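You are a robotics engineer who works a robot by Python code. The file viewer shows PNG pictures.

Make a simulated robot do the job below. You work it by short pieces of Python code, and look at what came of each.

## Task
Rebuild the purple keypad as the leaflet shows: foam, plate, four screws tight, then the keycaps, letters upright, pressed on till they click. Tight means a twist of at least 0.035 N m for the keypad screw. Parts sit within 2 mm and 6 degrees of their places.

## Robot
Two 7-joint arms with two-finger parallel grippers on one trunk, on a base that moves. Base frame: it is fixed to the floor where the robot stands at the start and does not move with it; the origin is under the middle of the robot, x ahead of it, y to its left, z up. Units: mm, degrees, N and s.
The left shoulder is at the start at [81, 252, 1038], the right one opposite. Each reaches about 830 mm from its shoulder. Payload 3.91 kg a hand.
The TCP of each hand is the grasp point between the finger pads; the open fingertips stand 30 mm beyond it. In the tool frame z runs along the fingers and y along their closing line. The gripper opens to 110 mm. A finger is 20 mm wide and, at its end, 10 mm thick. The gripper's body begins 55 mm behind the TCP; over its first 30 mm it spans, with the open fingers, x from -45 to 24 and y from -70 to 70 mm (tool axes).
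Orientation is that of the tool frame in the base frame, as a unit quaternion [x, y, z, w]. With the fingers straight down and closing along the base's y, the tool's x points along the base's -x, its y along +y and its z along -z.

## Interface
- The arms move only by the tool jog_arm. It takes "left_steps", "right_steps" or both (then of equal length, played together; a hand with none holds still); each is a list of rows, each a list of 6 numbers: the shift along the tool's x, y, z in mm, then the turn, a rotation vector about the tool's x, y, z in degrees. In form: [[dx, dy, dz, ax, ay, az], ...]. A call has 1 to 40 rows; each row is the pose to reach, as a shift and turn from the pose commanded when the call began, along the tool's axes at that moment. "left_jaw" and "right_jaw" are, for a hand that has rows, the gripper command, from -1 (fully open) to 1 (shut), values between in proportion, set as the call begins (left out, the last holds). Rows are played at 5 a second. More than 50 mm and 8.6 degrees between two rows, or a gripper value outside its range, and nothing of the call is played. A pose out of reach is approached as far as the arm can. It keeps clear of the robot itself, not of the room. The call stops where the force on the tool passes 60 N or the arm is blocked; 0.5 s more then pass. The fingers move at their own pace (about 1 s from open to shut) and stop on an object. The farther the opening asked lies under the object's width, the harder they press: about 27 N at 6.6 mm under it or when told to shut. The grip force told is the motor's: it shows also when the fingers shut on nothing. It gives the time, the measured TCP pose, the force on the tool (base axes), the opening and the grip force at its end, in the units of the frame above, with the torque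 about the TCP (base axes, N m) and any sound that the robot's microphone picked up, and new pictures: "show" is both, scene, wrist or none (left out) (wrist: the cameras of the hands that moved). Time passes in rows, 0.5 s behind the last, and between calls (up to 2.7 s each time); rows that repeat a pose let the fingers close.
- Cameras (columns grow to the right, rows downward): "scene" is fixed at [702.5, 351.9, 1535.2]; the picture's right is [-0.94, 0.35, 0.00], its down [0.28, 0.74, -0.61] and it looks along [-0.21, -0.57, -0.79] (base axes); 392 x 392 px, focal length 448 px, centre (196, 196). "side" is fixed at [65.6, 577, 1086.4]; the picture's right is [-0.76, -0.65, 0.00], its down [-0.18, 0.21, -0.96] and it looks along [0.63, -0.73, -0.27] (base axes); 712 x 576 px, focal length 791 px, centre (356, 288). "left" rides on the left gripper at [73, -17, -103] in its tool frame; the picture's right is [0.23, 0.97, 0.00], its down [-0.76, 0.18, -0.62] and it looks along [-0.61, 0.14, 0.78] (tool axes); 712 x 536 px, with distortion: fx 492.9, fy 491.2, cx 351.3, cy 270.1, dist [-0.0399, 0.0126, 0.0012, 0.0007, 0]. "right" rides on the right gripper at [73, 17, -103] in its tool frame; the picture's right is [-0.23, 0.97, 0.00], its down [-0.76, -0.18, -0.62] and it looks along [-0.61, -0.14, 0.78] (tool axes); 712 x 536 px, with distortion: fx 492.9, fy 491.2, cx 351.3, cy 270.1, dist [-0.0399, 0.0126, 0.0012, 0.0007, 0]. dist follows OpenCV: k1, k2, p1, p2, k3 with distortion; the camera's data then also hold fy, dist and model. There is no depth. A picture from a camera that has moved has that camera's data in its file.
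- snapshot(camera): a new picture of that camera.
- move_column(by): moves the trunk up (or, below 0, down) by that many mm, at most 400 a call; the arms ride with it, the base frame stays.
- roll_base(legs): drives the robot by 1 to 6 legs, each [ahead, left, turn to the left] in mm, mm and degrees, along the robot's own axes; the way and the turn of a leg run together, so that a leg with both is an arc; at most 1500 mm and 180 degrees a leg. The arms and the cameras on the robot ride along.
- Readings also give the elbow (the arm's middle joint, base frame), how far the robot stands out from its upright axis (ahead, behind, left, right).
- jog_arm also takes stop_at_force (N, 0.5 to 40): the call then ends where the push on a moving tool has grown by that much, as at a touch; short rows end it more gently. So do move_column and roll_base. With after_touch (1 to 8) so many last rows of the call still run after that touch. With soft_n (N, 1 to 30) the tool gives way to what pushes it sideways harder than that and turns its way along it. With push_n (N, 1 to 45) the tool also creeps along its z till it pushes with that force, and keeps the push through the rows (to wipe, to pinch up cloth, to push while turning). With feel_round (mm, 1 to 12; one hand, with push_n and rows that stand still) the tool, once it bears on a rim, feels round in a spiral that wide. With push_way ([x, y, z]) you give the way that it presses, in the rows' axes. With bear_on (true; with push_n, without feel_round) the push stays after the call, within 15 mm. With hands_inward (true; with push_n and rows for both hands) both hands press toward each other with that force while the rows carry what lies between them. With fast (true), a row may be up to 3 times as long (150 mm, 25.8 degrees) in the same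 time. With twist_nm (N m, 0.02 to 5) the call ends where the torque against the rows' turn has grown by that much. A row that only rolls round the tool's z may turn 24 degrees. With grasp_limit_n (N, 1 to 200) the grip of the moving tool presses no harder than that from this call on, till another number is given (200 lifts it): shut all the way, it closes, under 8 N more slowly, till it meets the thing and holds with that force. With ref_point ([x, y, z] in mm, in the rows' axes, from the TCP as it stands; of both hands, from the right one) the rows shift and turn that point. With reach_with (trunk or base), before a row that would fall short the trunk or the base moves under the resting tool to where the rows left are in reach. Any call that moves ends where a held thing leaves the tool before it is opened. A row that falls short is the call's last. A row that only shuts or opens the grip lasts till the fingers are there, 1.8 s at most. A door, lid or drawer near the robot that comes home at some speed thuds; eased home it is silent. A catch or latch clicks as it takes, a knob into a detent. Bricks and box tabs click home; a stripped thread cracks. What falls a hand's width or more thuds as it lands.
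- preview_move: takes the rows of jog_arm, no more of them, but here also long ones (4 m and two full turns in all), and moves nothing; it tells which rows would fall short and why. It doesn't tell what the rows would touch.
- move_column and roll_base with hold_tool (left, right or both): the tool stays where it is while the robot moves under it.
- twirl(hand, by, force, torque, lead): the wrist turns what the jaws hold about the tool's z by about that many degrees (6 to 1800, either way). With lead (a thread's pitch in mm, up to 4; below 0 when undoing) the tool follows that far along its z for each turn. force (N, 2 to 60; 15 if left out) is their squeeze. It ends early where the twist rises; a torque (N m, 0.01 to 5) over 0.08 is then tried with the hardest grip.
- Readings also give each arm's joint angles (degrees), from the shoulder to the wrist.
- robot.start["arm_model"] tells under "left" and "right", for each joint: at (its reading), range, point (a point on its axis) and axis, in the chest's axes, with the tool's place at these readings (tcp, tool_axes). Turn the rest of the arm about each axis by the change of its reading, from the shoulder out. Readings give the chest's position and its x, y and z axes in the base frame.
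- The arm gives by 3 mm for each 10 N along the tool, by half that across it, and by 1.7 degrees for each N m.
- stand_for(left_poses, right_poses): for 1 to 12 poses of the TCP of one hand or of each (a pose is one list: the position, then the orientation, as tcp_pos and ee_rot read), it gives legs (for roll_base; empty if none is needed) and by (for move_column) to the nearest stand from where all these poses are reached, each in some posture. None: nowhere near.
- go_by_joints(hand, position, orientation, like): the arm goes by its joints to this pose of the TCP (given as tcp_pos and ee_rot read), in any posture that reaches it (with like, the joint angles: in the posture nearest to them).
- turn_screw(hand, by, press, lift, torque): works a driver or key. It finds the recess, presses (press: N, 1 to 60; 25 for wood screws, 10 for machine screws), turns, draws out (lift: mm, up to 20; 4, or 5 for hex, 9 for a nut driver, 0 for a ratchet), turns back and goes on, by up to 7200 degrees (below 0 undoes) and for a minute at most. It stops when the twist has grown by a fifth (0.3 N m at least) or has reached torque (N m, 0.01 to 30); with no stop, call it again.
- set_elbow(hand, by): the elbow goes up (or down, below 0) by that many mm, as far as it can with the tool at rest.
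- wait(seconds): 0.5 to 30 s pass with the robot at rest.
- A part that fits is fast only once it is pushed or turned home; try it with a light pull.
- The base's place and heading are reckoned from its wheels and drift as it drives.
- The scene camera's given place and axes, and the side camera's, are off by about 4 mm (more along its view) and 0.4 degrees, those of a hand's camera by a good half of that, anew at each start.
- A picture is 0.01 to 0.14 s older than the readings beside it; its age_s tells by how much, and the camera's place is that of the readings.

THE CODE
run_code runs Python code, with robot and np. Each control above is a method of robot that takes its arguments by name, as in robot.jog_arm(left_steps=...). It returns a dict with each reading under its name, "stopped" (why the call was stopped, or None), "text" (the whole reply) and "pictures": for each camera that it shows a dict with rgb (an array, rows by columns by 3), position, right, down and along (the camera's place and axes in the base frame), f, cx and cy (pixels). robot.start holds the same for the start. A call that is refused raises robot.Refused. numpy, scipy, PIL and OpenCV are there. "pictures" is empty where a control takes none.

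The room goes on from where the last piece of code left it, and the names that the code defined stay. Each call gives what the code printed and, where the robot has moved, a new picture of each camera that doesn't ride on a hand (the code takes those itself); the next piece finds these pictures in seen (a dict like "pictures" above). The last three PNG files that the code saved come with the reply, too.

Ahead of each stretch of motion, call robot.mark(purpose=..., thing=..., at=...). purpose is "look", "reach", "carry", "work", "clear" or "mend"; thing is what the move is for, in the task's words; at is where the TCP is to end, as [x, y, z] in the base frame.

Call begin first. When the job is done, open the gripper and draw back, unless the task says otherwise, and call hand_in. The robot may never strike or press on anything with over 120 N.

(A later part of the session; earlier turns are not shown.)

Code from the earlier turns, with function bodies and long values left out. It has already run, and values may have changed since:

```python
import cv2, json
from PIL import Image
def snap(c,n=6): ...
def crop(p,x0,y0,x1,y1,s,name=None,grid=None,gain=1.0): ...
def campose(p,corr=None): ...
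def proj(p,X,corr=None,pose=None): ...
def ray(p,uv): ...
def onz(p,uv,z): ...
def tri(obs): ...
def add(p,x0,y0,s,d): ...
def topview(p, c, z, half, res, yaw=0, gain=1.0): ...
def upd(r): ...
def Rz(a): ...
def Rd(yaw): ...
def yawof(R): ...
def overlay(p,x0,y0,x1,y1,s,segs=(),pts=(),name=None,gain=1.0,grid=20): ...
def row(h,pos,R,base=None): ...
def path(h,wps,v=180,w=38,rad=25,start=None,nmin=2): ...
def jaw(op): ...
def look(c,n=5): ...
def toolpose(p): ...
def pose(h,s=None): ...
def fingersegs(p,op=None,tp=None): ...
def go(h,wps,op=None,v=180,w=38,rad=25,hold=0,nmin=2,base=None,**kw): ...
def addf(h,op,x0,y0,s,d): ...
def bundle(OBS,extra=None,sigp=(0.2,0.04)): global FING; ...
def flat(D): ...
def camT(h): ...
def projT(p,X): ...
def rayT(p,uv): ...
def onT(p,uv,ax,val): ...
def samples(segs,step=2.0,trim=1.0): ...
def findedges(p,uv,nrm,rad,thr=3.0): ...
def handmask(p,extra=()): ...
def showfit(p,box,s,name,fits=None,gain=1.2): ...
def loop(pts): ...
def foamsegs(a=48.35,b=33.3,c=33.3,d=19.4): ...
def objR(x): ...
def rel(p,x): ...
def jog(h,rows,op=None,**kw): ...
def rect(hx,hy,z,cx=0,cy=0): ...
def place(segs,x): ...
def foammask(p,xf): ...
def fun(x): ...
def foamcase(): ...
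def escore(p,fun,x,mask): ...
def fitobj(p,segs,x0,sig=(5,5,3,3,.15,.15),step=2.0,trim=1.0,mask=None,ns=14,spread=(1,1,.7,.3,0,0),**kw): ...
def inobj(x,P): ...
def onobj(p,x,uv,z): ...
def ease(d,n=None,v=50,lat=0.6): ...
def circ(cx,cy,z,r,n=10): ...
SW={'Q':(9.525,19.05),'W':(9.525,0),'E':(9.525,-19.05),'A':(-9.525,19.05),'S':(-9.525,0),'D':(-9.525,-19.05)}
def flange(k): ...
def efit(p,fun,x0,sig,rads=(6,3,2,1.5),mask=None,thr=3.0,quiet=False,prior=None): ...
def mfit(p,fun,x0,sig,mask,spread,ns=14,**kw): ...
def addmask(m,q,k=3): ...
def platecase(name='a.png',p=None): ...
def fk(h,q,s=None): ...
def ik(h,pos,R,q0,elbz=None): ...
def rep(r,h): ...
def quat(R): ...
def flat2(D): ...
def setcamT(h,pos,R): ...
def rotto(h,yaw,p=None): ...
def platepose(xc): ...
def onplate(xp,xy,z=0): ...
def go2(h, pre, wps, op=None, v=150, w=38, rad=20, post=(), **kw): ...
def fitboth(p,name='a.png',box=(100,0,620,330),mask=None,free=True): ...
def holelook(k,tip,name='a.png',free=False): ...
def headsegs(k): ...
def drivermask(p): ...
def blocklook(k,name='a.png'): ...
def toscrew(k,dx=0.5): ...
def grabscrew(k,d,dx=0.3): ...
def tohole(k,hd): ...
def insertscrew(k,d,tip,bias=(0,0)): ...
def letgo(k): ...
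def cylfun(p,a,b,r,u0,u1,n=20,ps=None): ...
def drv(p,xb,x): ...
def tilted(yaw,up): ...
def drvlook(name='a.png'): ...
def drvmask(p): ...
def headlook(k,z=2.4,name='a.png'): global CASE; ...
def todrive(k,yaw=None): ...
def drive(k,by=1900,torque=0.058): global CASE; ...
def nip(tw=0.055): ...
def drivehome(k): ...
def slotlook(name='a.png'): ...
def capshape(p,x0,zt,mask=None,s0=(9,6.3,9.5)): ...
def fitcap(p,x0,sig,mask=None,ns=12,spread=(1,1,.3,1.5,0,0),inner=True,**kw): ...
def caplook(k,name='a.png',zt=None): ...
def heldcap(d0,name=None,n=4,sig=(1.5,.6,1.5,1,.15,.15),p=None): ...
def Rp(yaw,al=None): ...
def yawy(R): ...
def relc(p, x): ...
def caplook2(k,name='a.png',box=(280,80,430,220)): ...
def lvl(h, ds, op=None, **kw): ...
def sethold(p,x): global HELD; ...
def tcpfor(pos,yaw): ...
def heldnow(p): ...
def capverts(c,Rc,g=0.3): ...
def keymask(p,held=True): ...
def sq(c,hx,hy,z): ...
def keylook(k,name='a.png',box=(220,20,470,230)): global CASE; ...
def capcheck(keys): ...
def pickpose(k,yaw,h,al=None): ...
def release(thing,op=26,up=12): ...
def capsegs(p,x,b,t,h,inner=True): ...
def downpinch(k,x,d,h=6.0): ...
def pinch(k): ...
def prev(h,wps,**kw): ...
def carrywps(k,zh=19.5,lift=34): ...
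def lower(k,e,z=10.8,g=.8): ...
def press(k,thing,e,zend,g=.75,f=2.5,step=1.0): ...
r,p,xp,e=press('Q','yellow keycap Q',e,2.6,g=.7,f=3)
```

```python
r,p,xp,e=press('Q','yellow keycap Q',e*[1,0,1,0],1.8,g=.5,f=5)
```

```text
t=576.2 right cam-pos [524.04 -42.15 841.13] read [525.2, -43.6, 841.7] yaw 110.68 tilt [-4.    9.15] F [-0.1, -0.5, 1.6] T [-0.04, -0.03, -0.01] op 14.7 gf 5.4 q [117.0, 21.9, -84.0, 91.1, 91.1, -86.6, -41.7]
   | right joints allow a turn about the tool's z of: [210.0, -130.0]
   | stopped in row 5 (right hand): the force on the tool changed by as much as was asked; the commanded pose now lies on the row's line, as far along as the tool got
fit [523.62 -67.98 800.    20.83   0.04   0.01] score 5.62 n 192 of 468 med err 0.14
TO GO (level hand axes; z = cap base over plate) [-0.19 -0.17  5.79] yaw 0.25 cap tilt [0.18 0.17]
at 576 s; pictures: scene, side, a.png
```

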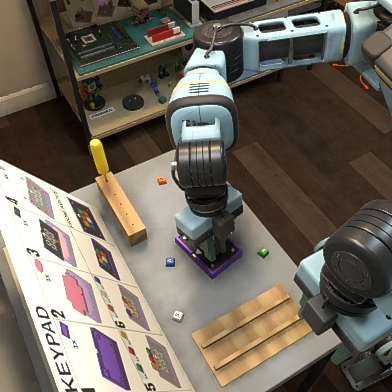

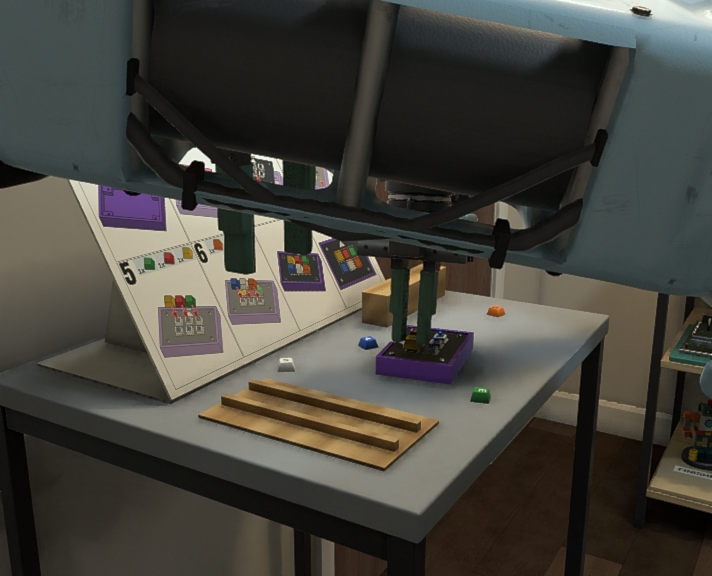

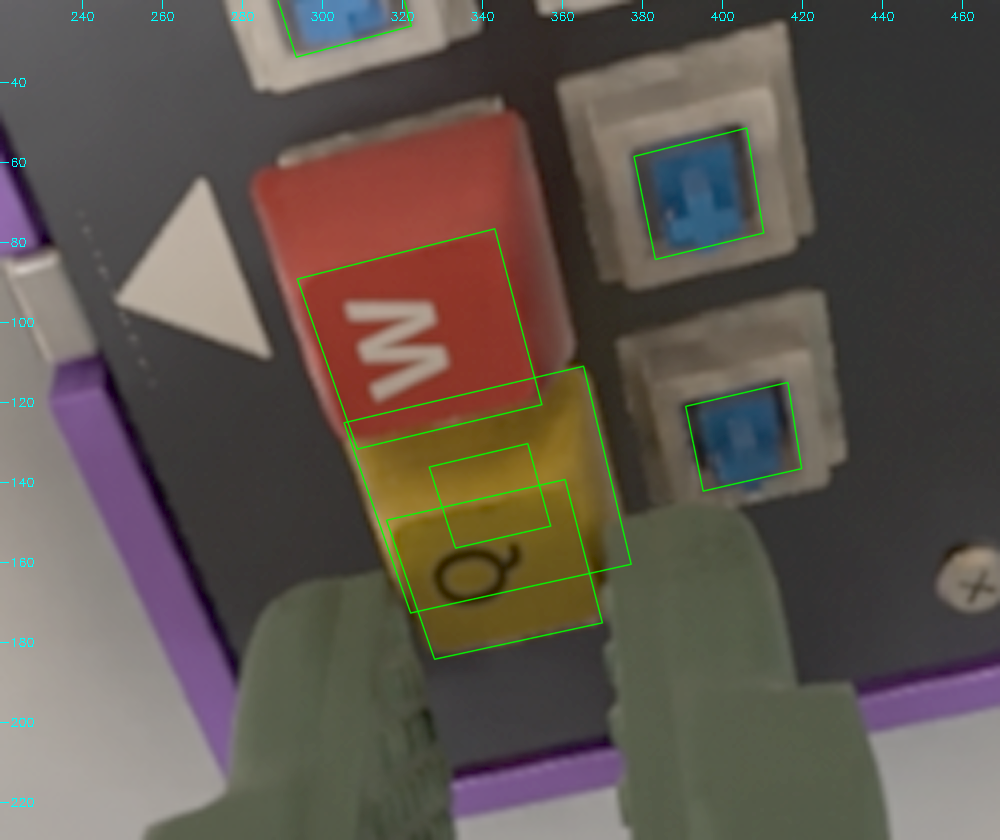

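```python
p=look('right',8); R33=p
xw=np.r_[onplate(xp,SW['W'],6.3),xp[3]]; c,Rc=heldnow(p)
mW=addmask(handmask(p),proj(p,capverts(xw[:3],Rz(xw[3]),0)),5)
x=fitcap(p,xw,(1,1,.02,1,.15,.15)); print('W',inobj(xp,x[:3]),x[3]-xp[3]); showfit(p,(270,40,400,190),7,'a.png',gain=1.8)
x=fitcap(p,np.r_[c,xp[3]],(1,1,.02,1,.15,.15),mask=mW); print('Q',inobj(xp,x[:3]),x[3]-xp[3]); showfit(p,(270,40,400,190),7,'b.png',gain=1.8)
s2=look('side',8); crop(s2,380,310,470,370,12,'c.png',gain=2.0)
```

```text
fit [532.89 -64.38 804.7   20.09  -0.05   0.  ] score 4.22 n 130 of 149 med err 0.27
W [10.14 -0.3   6.3 ] -0.9589081384934026
fit [524.95 -46.67 804.2   20.8   -0.01   0.02] score 4.37 n 55 of 149 med err 0.19
Q [ 9.1  19.09  5.79] -0.24549539037993284
at 576 s; pictures: a.png, b.png, c.png
```

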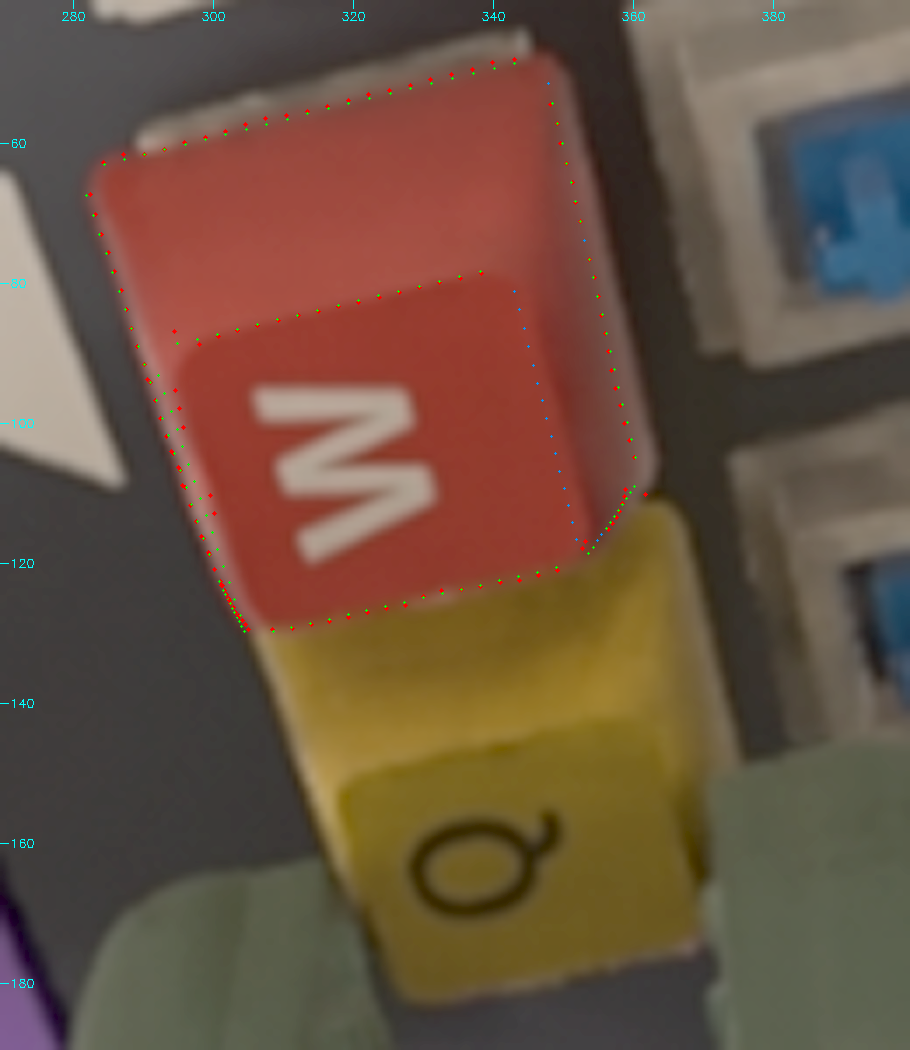

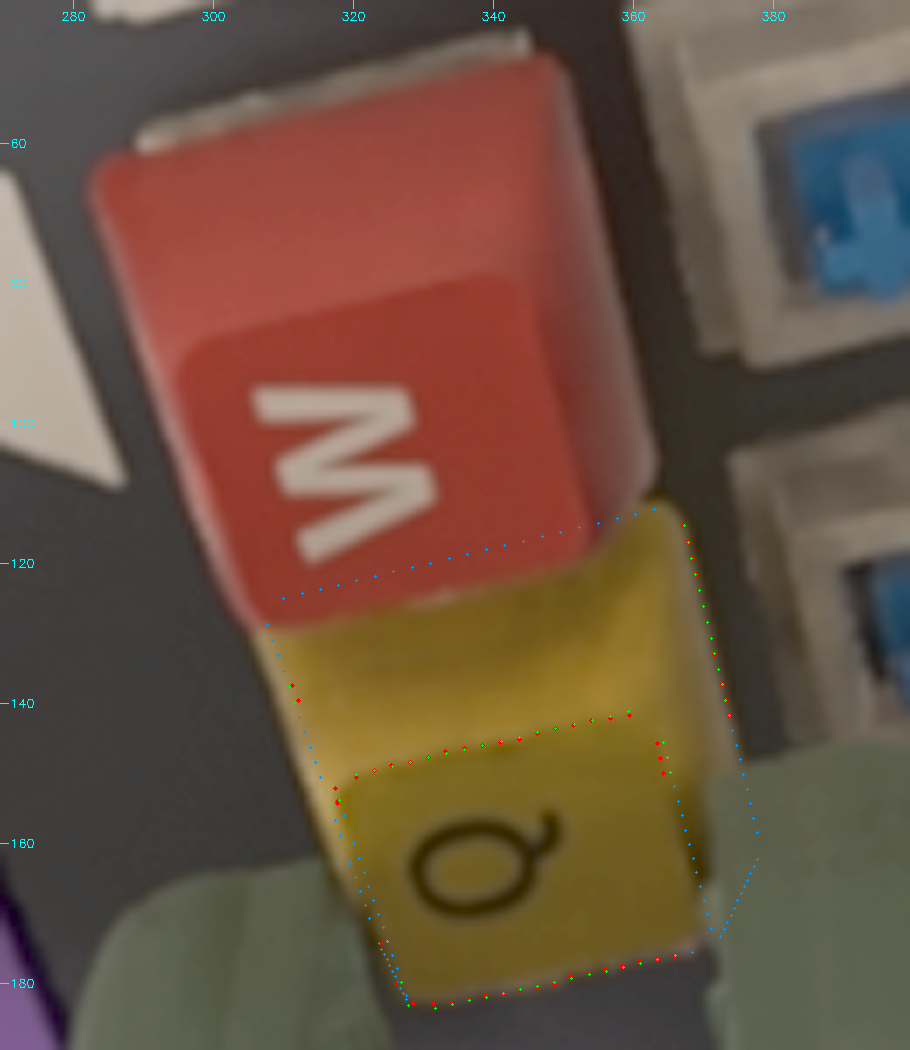

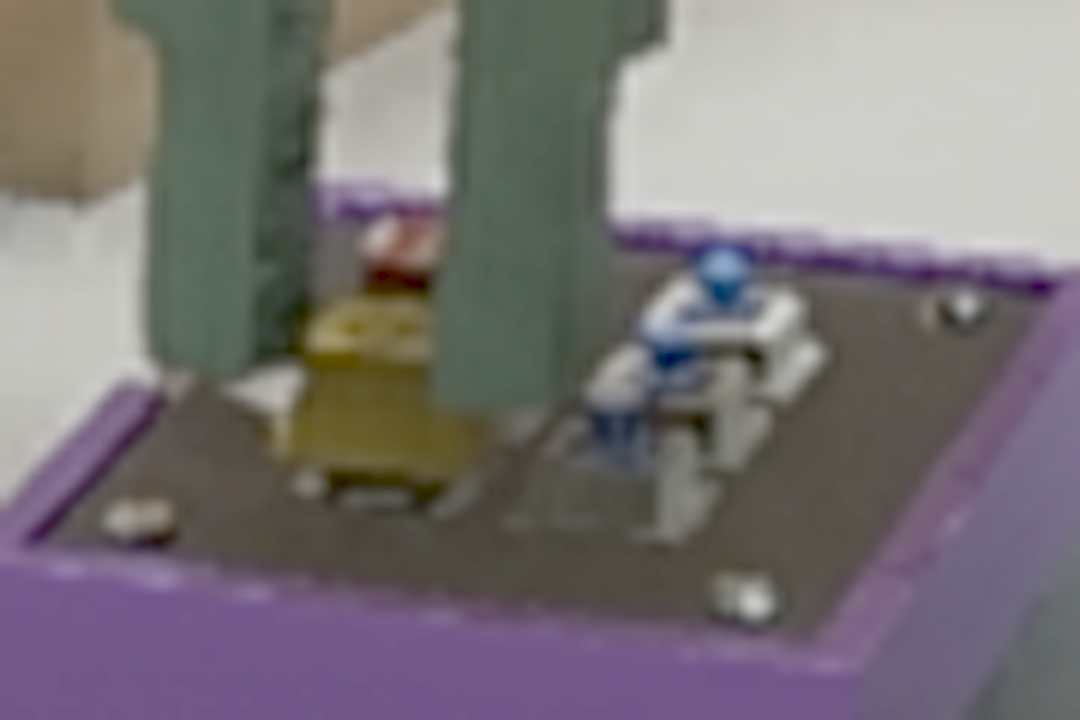

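```python
def pull(k,e,zto=8.6):
    dz=zto-e[2]; zs=[z for z in (dz-4.2,dz-3,dz-2,dz-1.2,dz-.6,dz) if z>0.3]
    r=lvl('right',[[0,0,-z] for z in zs],stop_at_force=4.5)
    return (r,)+keylook(k)
r,p,xp,e=pull('Q',e,8.8)
```

```text
t=577.4 right cam-pos [524.19 -40.67 844.2 ] read [524.8, -41.7, 843.7] yaw 110.70 tilt [-3.95  9.08] F [0.1, -1.9, 1.6] T [-0.03, -0.01, -0.02] op 14.7 gf 6.2 q [117.2, 21.6, -83.9, 90.9, 91.3, -86.9, -41.7]
   | right joints allow a turn about the tool's z of: [210.0, -130.0]
fit [523.44 -67.29 800.58  20.88   0.03  -0.03] score 5.60 n 187 of 468 med err 0.12
TO GO (level hand axes; z = cap base over plate) [0.36 0.46 8.28] yaw 0.28 cap tilt [0.12 0.24]
at 577 s; pictures: scene, side, a.png
```

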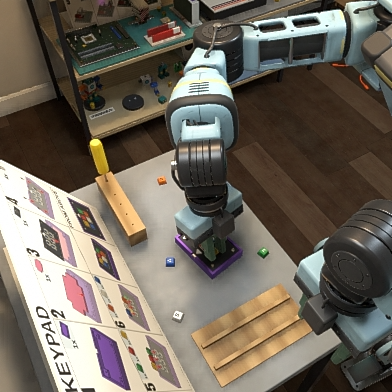

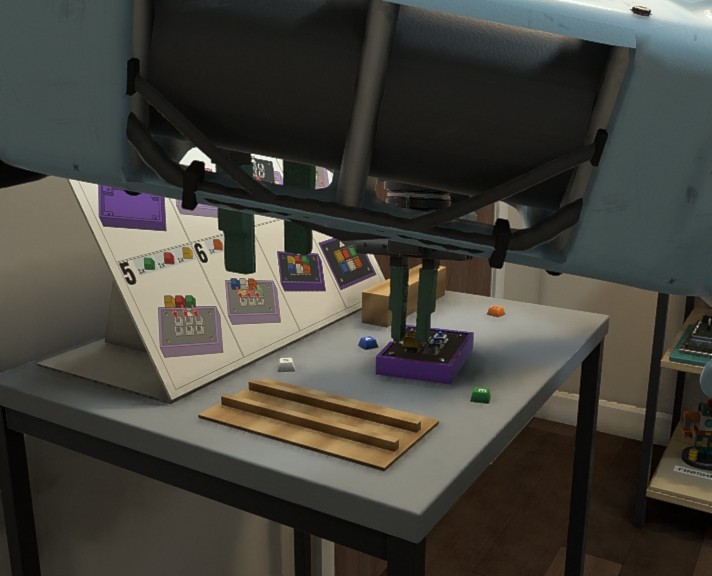

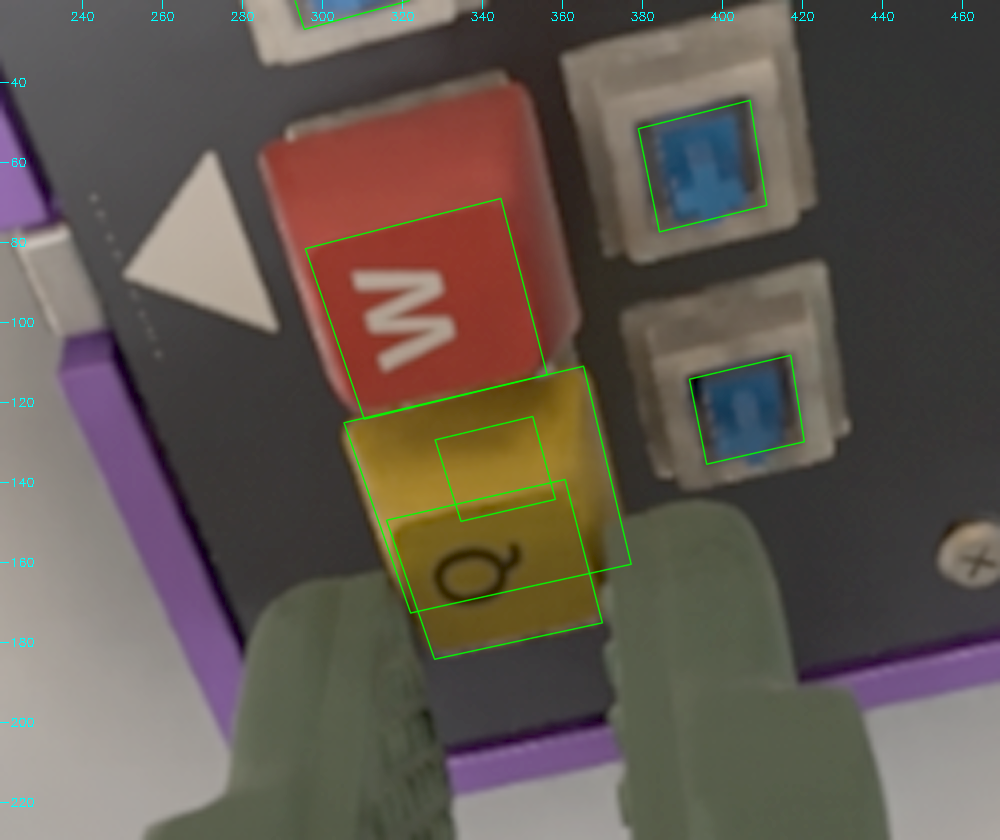

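```python
r=upd(robot.wait(seconds=1)); rep(r,'right')
t,R=pose('right'); robot.mark(purpose='mend',thing='yellow keycap Q',at=(t+[0,0,4]).tolist())
lvl('right',[[0.1,0.1,-2.4],[0.25,0.2,-4.0]])
p,xp,e=keylook('Q')
```

```text
t=578.4 right cam-pos [524.18 -40.56 844.31] read [524.8, -41.6, 843.8] yaw 110.72 tilt [-3.93  9.09] F [0.1, -1.8, 0.4] T [-0.07, -0.02, 0.01] op 14.7 gf 5.4 q [117.2, 21.6, -83.9, 90.9, 91.3, -86.9, -41.7]
   | right_mean force: [0.1, -1.72, 0.23]
t=579.2 right cam-pos [523.23 -43.49 847.08] read [524.9, -43.0, 847.0] yaw 110.67 tilt [-3.95  9.25] F [-0.1, -0.6, -0.3] T [0.01, 0.01, -0.01] op 14.7 gf 5.9 q [117.4, 21.9, -83.6, 91.2, 91.5, -87.1, -41.6]
   | right joints allow a turn about the tool's z of: [210.0, -130.0]
fit [522.84 -69.37 800.11  20.81   0.05  -0.01] score 5.59 n 187 of 468 med err 0.14
TO GO (level hand axes; z = cap base over plate) [-0.08 -0.13 11.61] yaw 0.24 cap tilt [0.13 0.06]
at 579 s; pictures: scene, side, a.png
```

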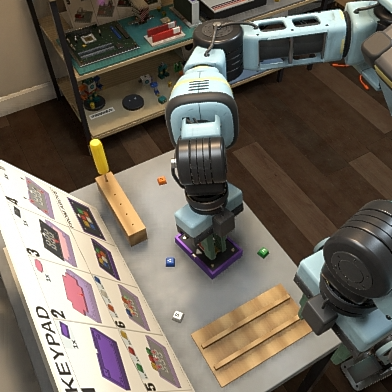

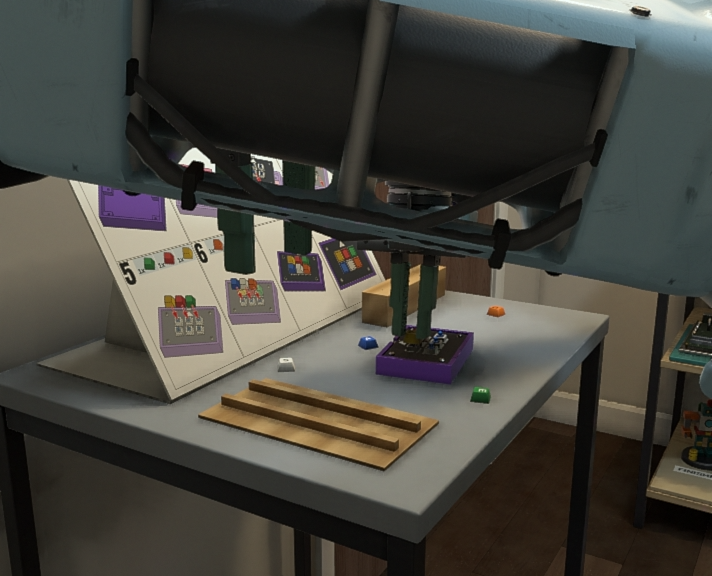

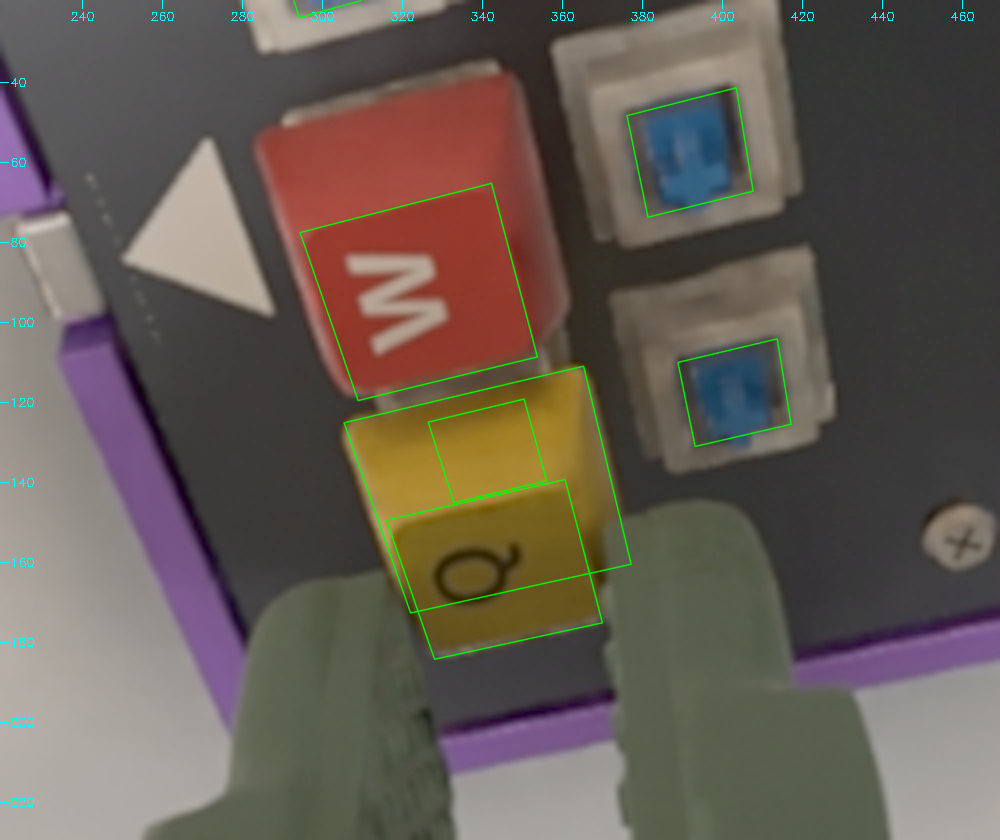

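```python
t,R=pose('right'); robot.mark(purpose='work',thing='yellow keycap Q',at=(t-[0,0,8]).tolist())
lvl('right',[[0,0,1.5],[0,0,2.8],[0,0,3.8]],stop_at_force=4)
p,xp,e=keylook('Q','b.png')
if np.abs(e[:2]).max()<0.55:
    r,p,xp,e=press('Q','yellow keycap Q',e+[.1,.1,0,0],0.8,g=.7,f=5)
```

```text
t=580.1 right cam-pos [523.13 -42.15 843.56] read [525.8, -43.3, 844.1] yaw 110.67 tilt [-4.08  9.03] F [-0.1, -1.3, 0.7] T [-0.04, -0.02, 0.01] op 14.7 gf 6.2 q [117.1, 21.7, -83.8, 90.9, 91.2, -86.9, -41.7]
   | right joints allow a turn about the tool's z of: [210.0, -130.0]
fit [522.24 -68.43 800.21  20.83   0.01   0.03] score 5.61 n 187 of 468 med err 0.17
TO GO (level hand axes; z = cap base over plate) [0.   0.35 8.02] yaw 0.27 cap tilt [0.26 0.29]
t=582.0 right cam-pos [523.03 -43.   841.09] read [524.4, -43.3, 840.9] yaw 110.68 tilt [-4.    9.12] F [0.1, 0.7, 0.8] T [-0.05, -0.03, 0.04] op 14.7 gf 5.8 q [116.8, 21.8, -83.8, 91.1, 90.9, -86.7, -41.7]
   | right joints allow a turn about the tool's z of: [210.0, -130.0]
   | heard: click
   | stopped in row 7 (right hand): the force on the tool changed by as much as was asked; the commanded pose now lies on the row's line, as far along as the tool got
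fit [522.55 -68.84 800.31  20.86   0.05   0.01] score 5.51 n 187 of 468 med err 0.15
TO GO (level hand axes; z = cap base over plate) [-0.22 -0.11  5.44] yaw 0.28 cap tilt [0.18 0.19]
at 582 s; pictures: scene, side, b.png, a.png
```

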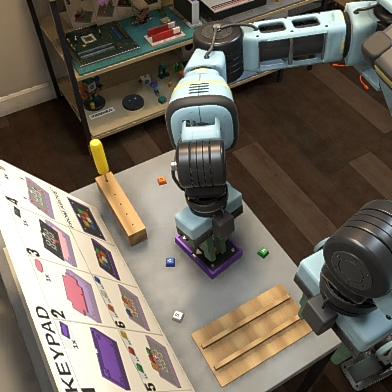

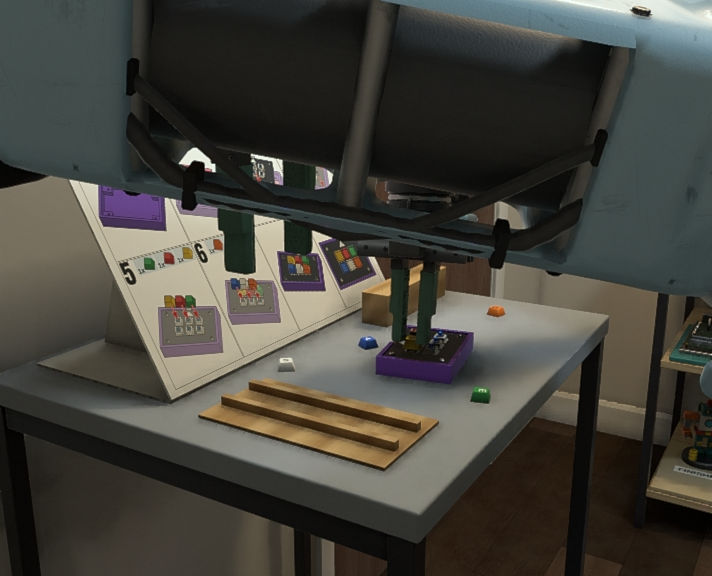

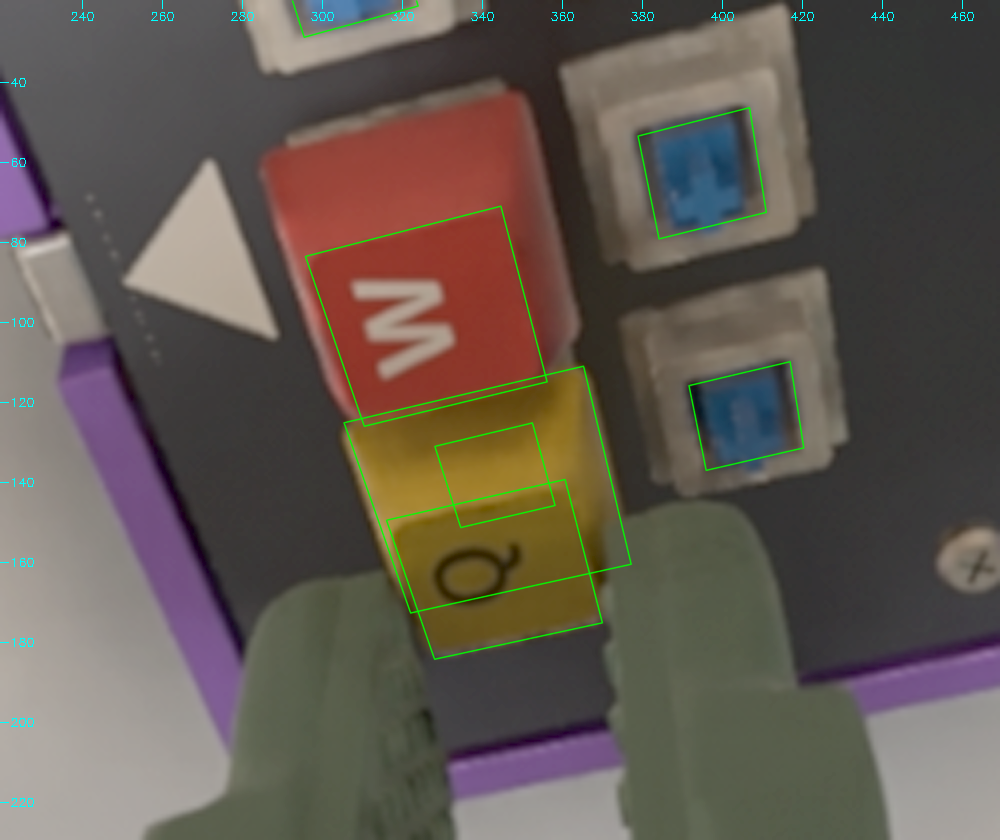

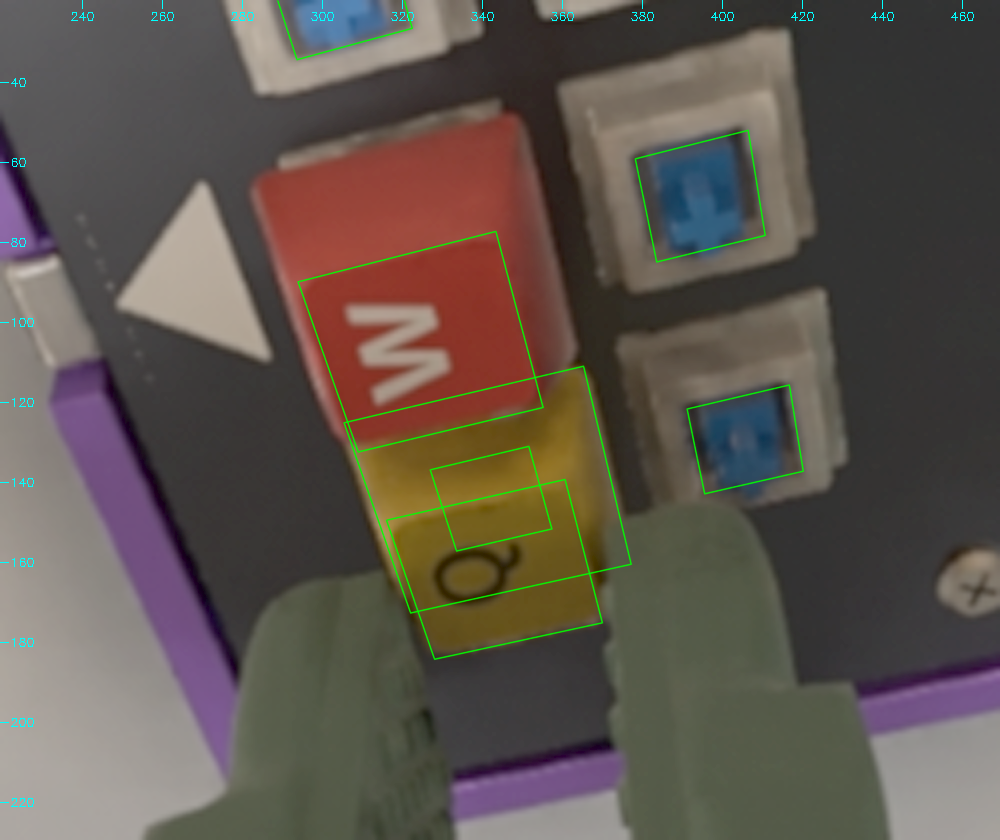

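```python
r=lvl('right',[[0,0,z] for z in (1.2,2.4,3.4,4.2,5,5.8,6.6,7.4)],stop_at_force=10)
p,xp,e=keylook('Q')
```

```text
t=584.0 right cam-pos [521.75 -41.64 840.35] read [524.1, -43.1, 840.5] yaw 110.67 tilt [-3.68  9.16] F [-0.4, 0.8, 0.6] T [-0.01, 0.02, -0.03] op 15.2 gf 4.9 q [116.6, 21.9, -83.7, 91.4, 90.5, -86.7, -41.5]
   | right joints allow a turn about the tool's z of: [210.0, -130.0]
   | stopped in row 7 (right hand): the force on the tool changed by as much as was asked; the commanded pose now lies on the row's line, as far along as the tool got
fit [521.62 -67.77 799.95  20.89   0.06   0.  ] score 5.51 n 193 of 468 med err 0.13
TO GO (level hand axes; z = cap base over plate) [ 0.1  -0.12  5.05] yaw 0.31 cap tilt [-0.15  0.16]
at 584 s; pictures: scene, side, a.png
```

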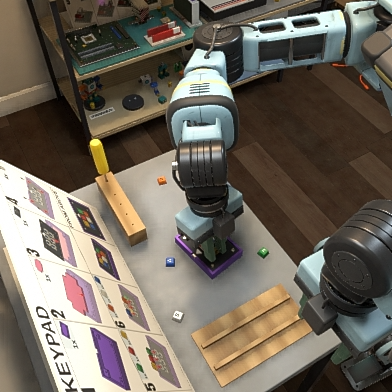

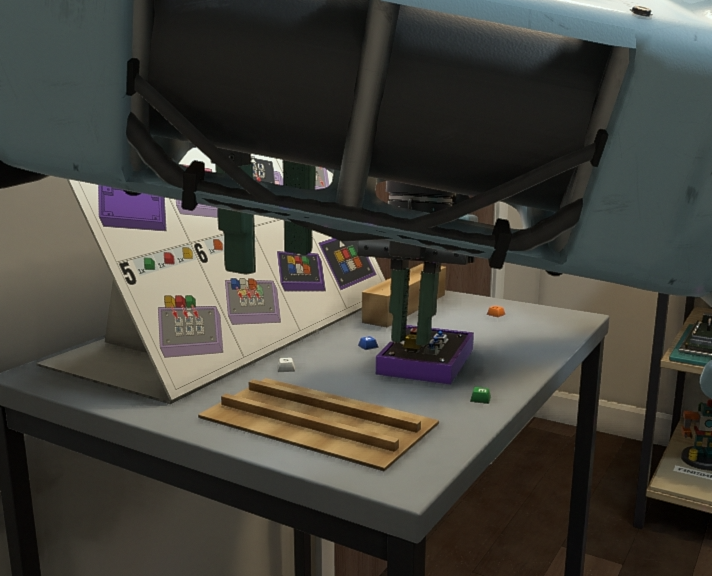

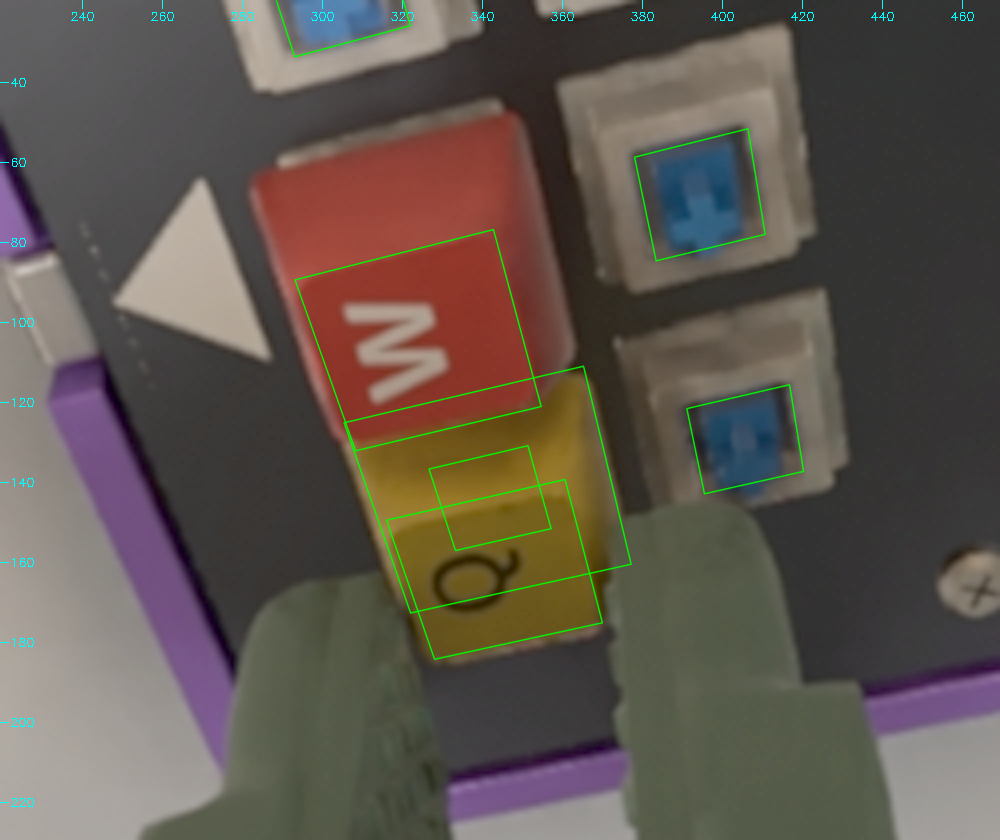

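```python
p=look('right',10); R34=p
def rectify(p,xp,z,x0=-22,x1=22,y0=-12,y1=32,res=0.044,gain=1.8,grid=True):
    xs=np.arange(x1,x0,-res); ys=np.arange(y1,y0,-res); X,Y=np.meshgrid(xs,ys,indexing='ij')
    W=np.stack([X,Y,np.full_like(X,z)],-1).reshape(-1,3)@objR(xp).T+xp[:3]; uv=(proj(p,W).reshape(*X.shape,2)-0.5).astype(np.float32)
    im=cv2.remap(p['rgb'].astype(np.float32),uv[...,0],uv[...,1],cv2.INTER_CUBIC)
    out=(255*np.clip(im/255,0,1)**(1/gain)).astype(np.uint8).copy()
    return im,out,xs,ys
def drawsq(out,xs,ys,c,hx,hy,col=(0,255,0)):
    res=xs[0]-xs[1]; a=((ys[0]-c[1]-hy)/res,(xs[0]-c[0]-hx)/res); b=((ys[0]-c[1]+hy)/res,(xs[0]-c[0]+hx)/res)
    cv2.rectangle(out,tuple(int(round(v)) for v in a),tuple(int(round(v)) for v in b),col,1)
im,out,xs,ys=rectify(p,xp,15.4)
for k in 'WQ': drawsq(out,xs,ys,SW[k],6.5,6.05)
Image.fromarray(out).save('a.png')
im,out,xs,ys=rectify(p,xp,5.8)
for k in 'WQ': drawsq(out,xs,ys,SW[k],9,9)
for k in 'AS': drawsq(out,xs,ys,SW[k],3.7,3.7); drawsq(out,xs,ys,SW[k],6,6)
Image.fromarray(out).save('b.png')
```

```text
at 584 s; pictures: a.png, b.png
```

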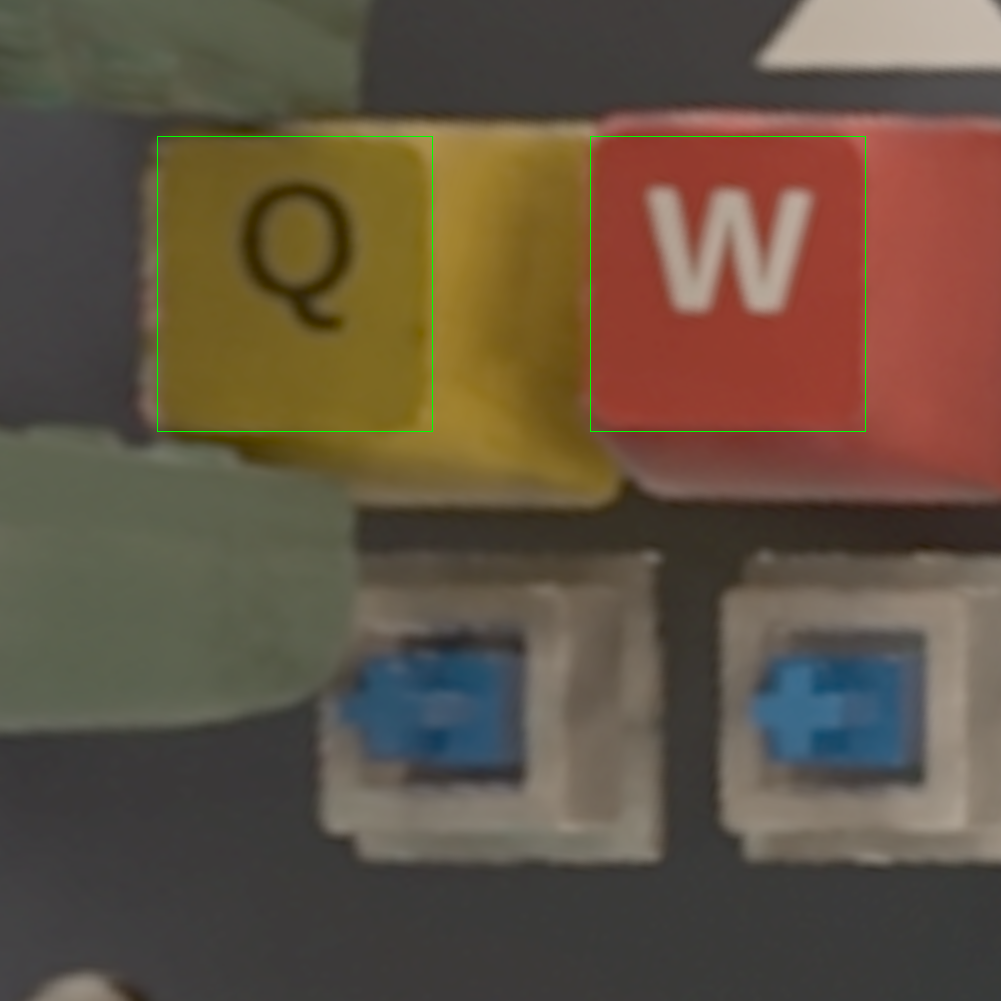

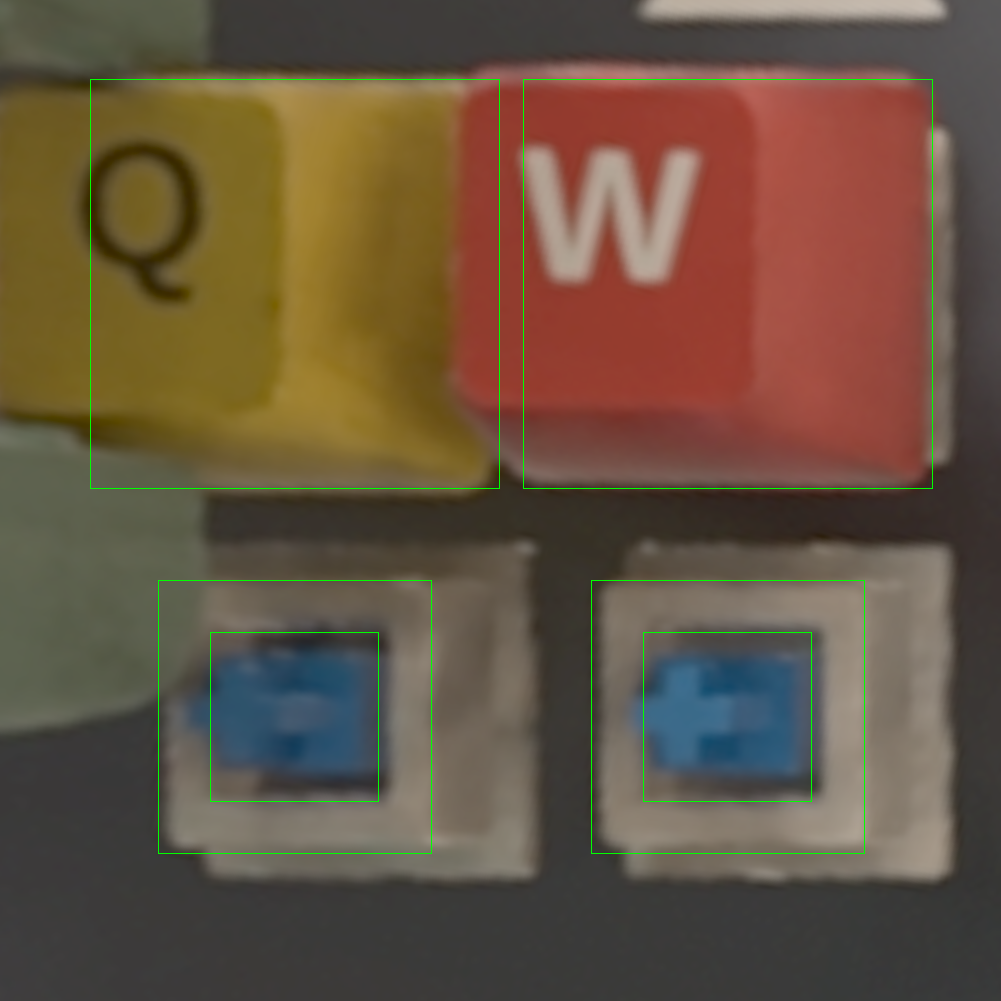

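```python
PIN=np.array([-0.05,0.28,-1.6,0.22])
t,R=toolpose(p); HELD=(HELD[0]+R.T@Rd(yawy(R))@np.array([-0.25,0.08,-0.65]),HELD[1])
r=lvl('right',[[0,0,-0.7],[0.3,-0.2,-0.7],[0.55,-0.3,-0.5],[0.55,-0.3,-0.3]])
p,xp,e=keylook('Q'); r=upd(robot.wait(seconds=0.6)); rep(r,'right')
```

```text
t=584.9 right cam-pos [523.01 -41.97 840.51] read [523.9, -43.2, 841.2] yaw 110.66 tilt [-3.65  9.14] F [0.5, 0.3, 1.2] T [-0.04, -0.02, -0.01] op 15.2 gf 4.5 q [116.7, 22.0, -83.6, 91.5, 90.6, -86.7, -41.5]
   | right joints allow a turn about the tool's z of: [210.0, -130.0]
fit [523.09 -68.02 799.45  20.84   0.01  -0.  ] score 5.56 n 191 of 468 med err 0.15
TO GO (level hand axes; z = cap base over plate) [ 0.4  -0.58  6.38] yaw 0.28 cap tilt [-0.17  0.18]
t=585.5 right cam-pos [523.11 -42.06 840.72] read [523.9, -43.2, 841.4] yaw 110.65 tilt [-3.66  9.14] F [0.3, 0.9, 0.5] T [0.03, -0.02, 0.02] op 15.2 gf 5.5 q [116.7, 22.0, -83.6, 91.5, 90.6, -86.7, -41.5]
   | right_mean force: [0.54, -0.33, 0.09]
at 586 s; pictures: scene, side, a.png
```

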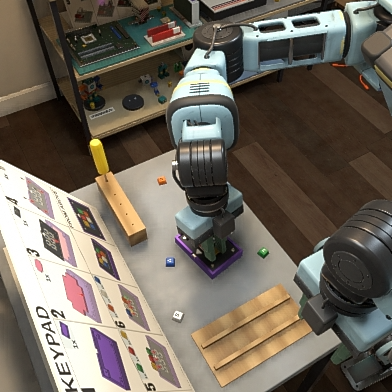

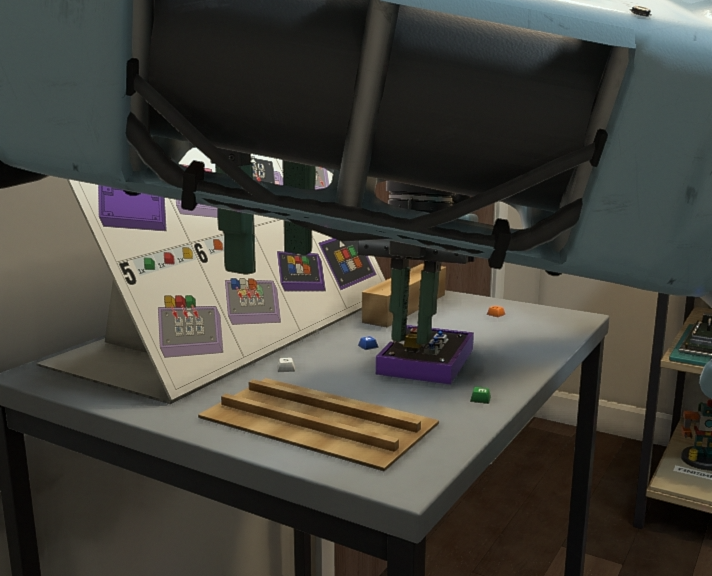

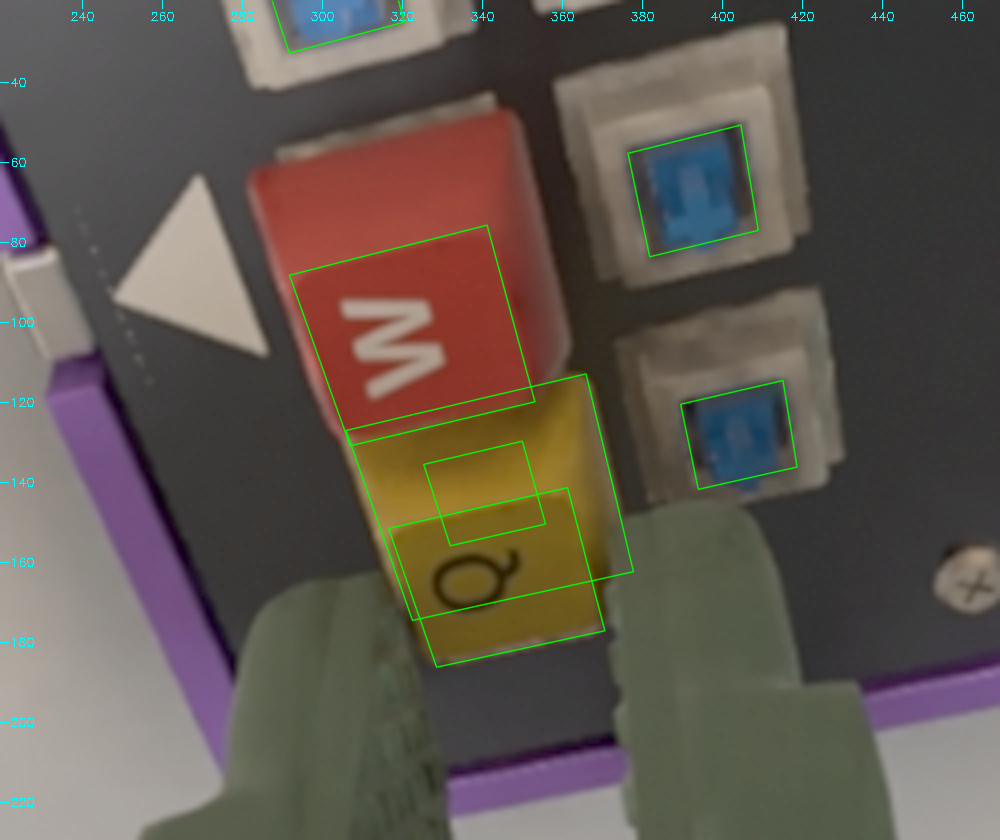

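```python
def fmean(s=0.8):
    r=upd(robot.wait(seconds=s)); t,R=pose('right'); f=Rd(yawy(R)).T@np.array(r['right_mean force']); print('mean force, hand x y, up:',f*[1,1,-1], [l for l in r['text'].split('\n') if 'heard' in l]); return f
r=lvl('right',[[0.5,-0.7,0.1]])
p,xp,e=keylook('Q'); f=fmean(1.5)
```

```text
t=585.9 right cam-pos [524.01 -43.12 840.29] read [525.2, -42.8, 842.4] yaw 110.68 tilt [-3.76  9.11] F [-0.2, -0.7, -0.4] T [-0.03, 0.02, 0.03] op 15.2 gf 5.0 q [116.7, 22.0, -83.5, 91.3, 90.6, -86.8, -41.7]
   | right joints allow a turn about the tool's z of: [210.0, -130.0]
fit [523.11 -68.76 798.91  20.85   0.     0.02] score 5.61 n 190 of 468 med err 0.13
TO GO (level hand axes; z = cap base over plate) [-0.32  0.12  6.71] yaw 0.26 cap tilt [-0.07  0.21]
mean force, hand x y, up: [0.12 0.01 0.31] []
at 587 s; pictures: scene, side, a.png
```

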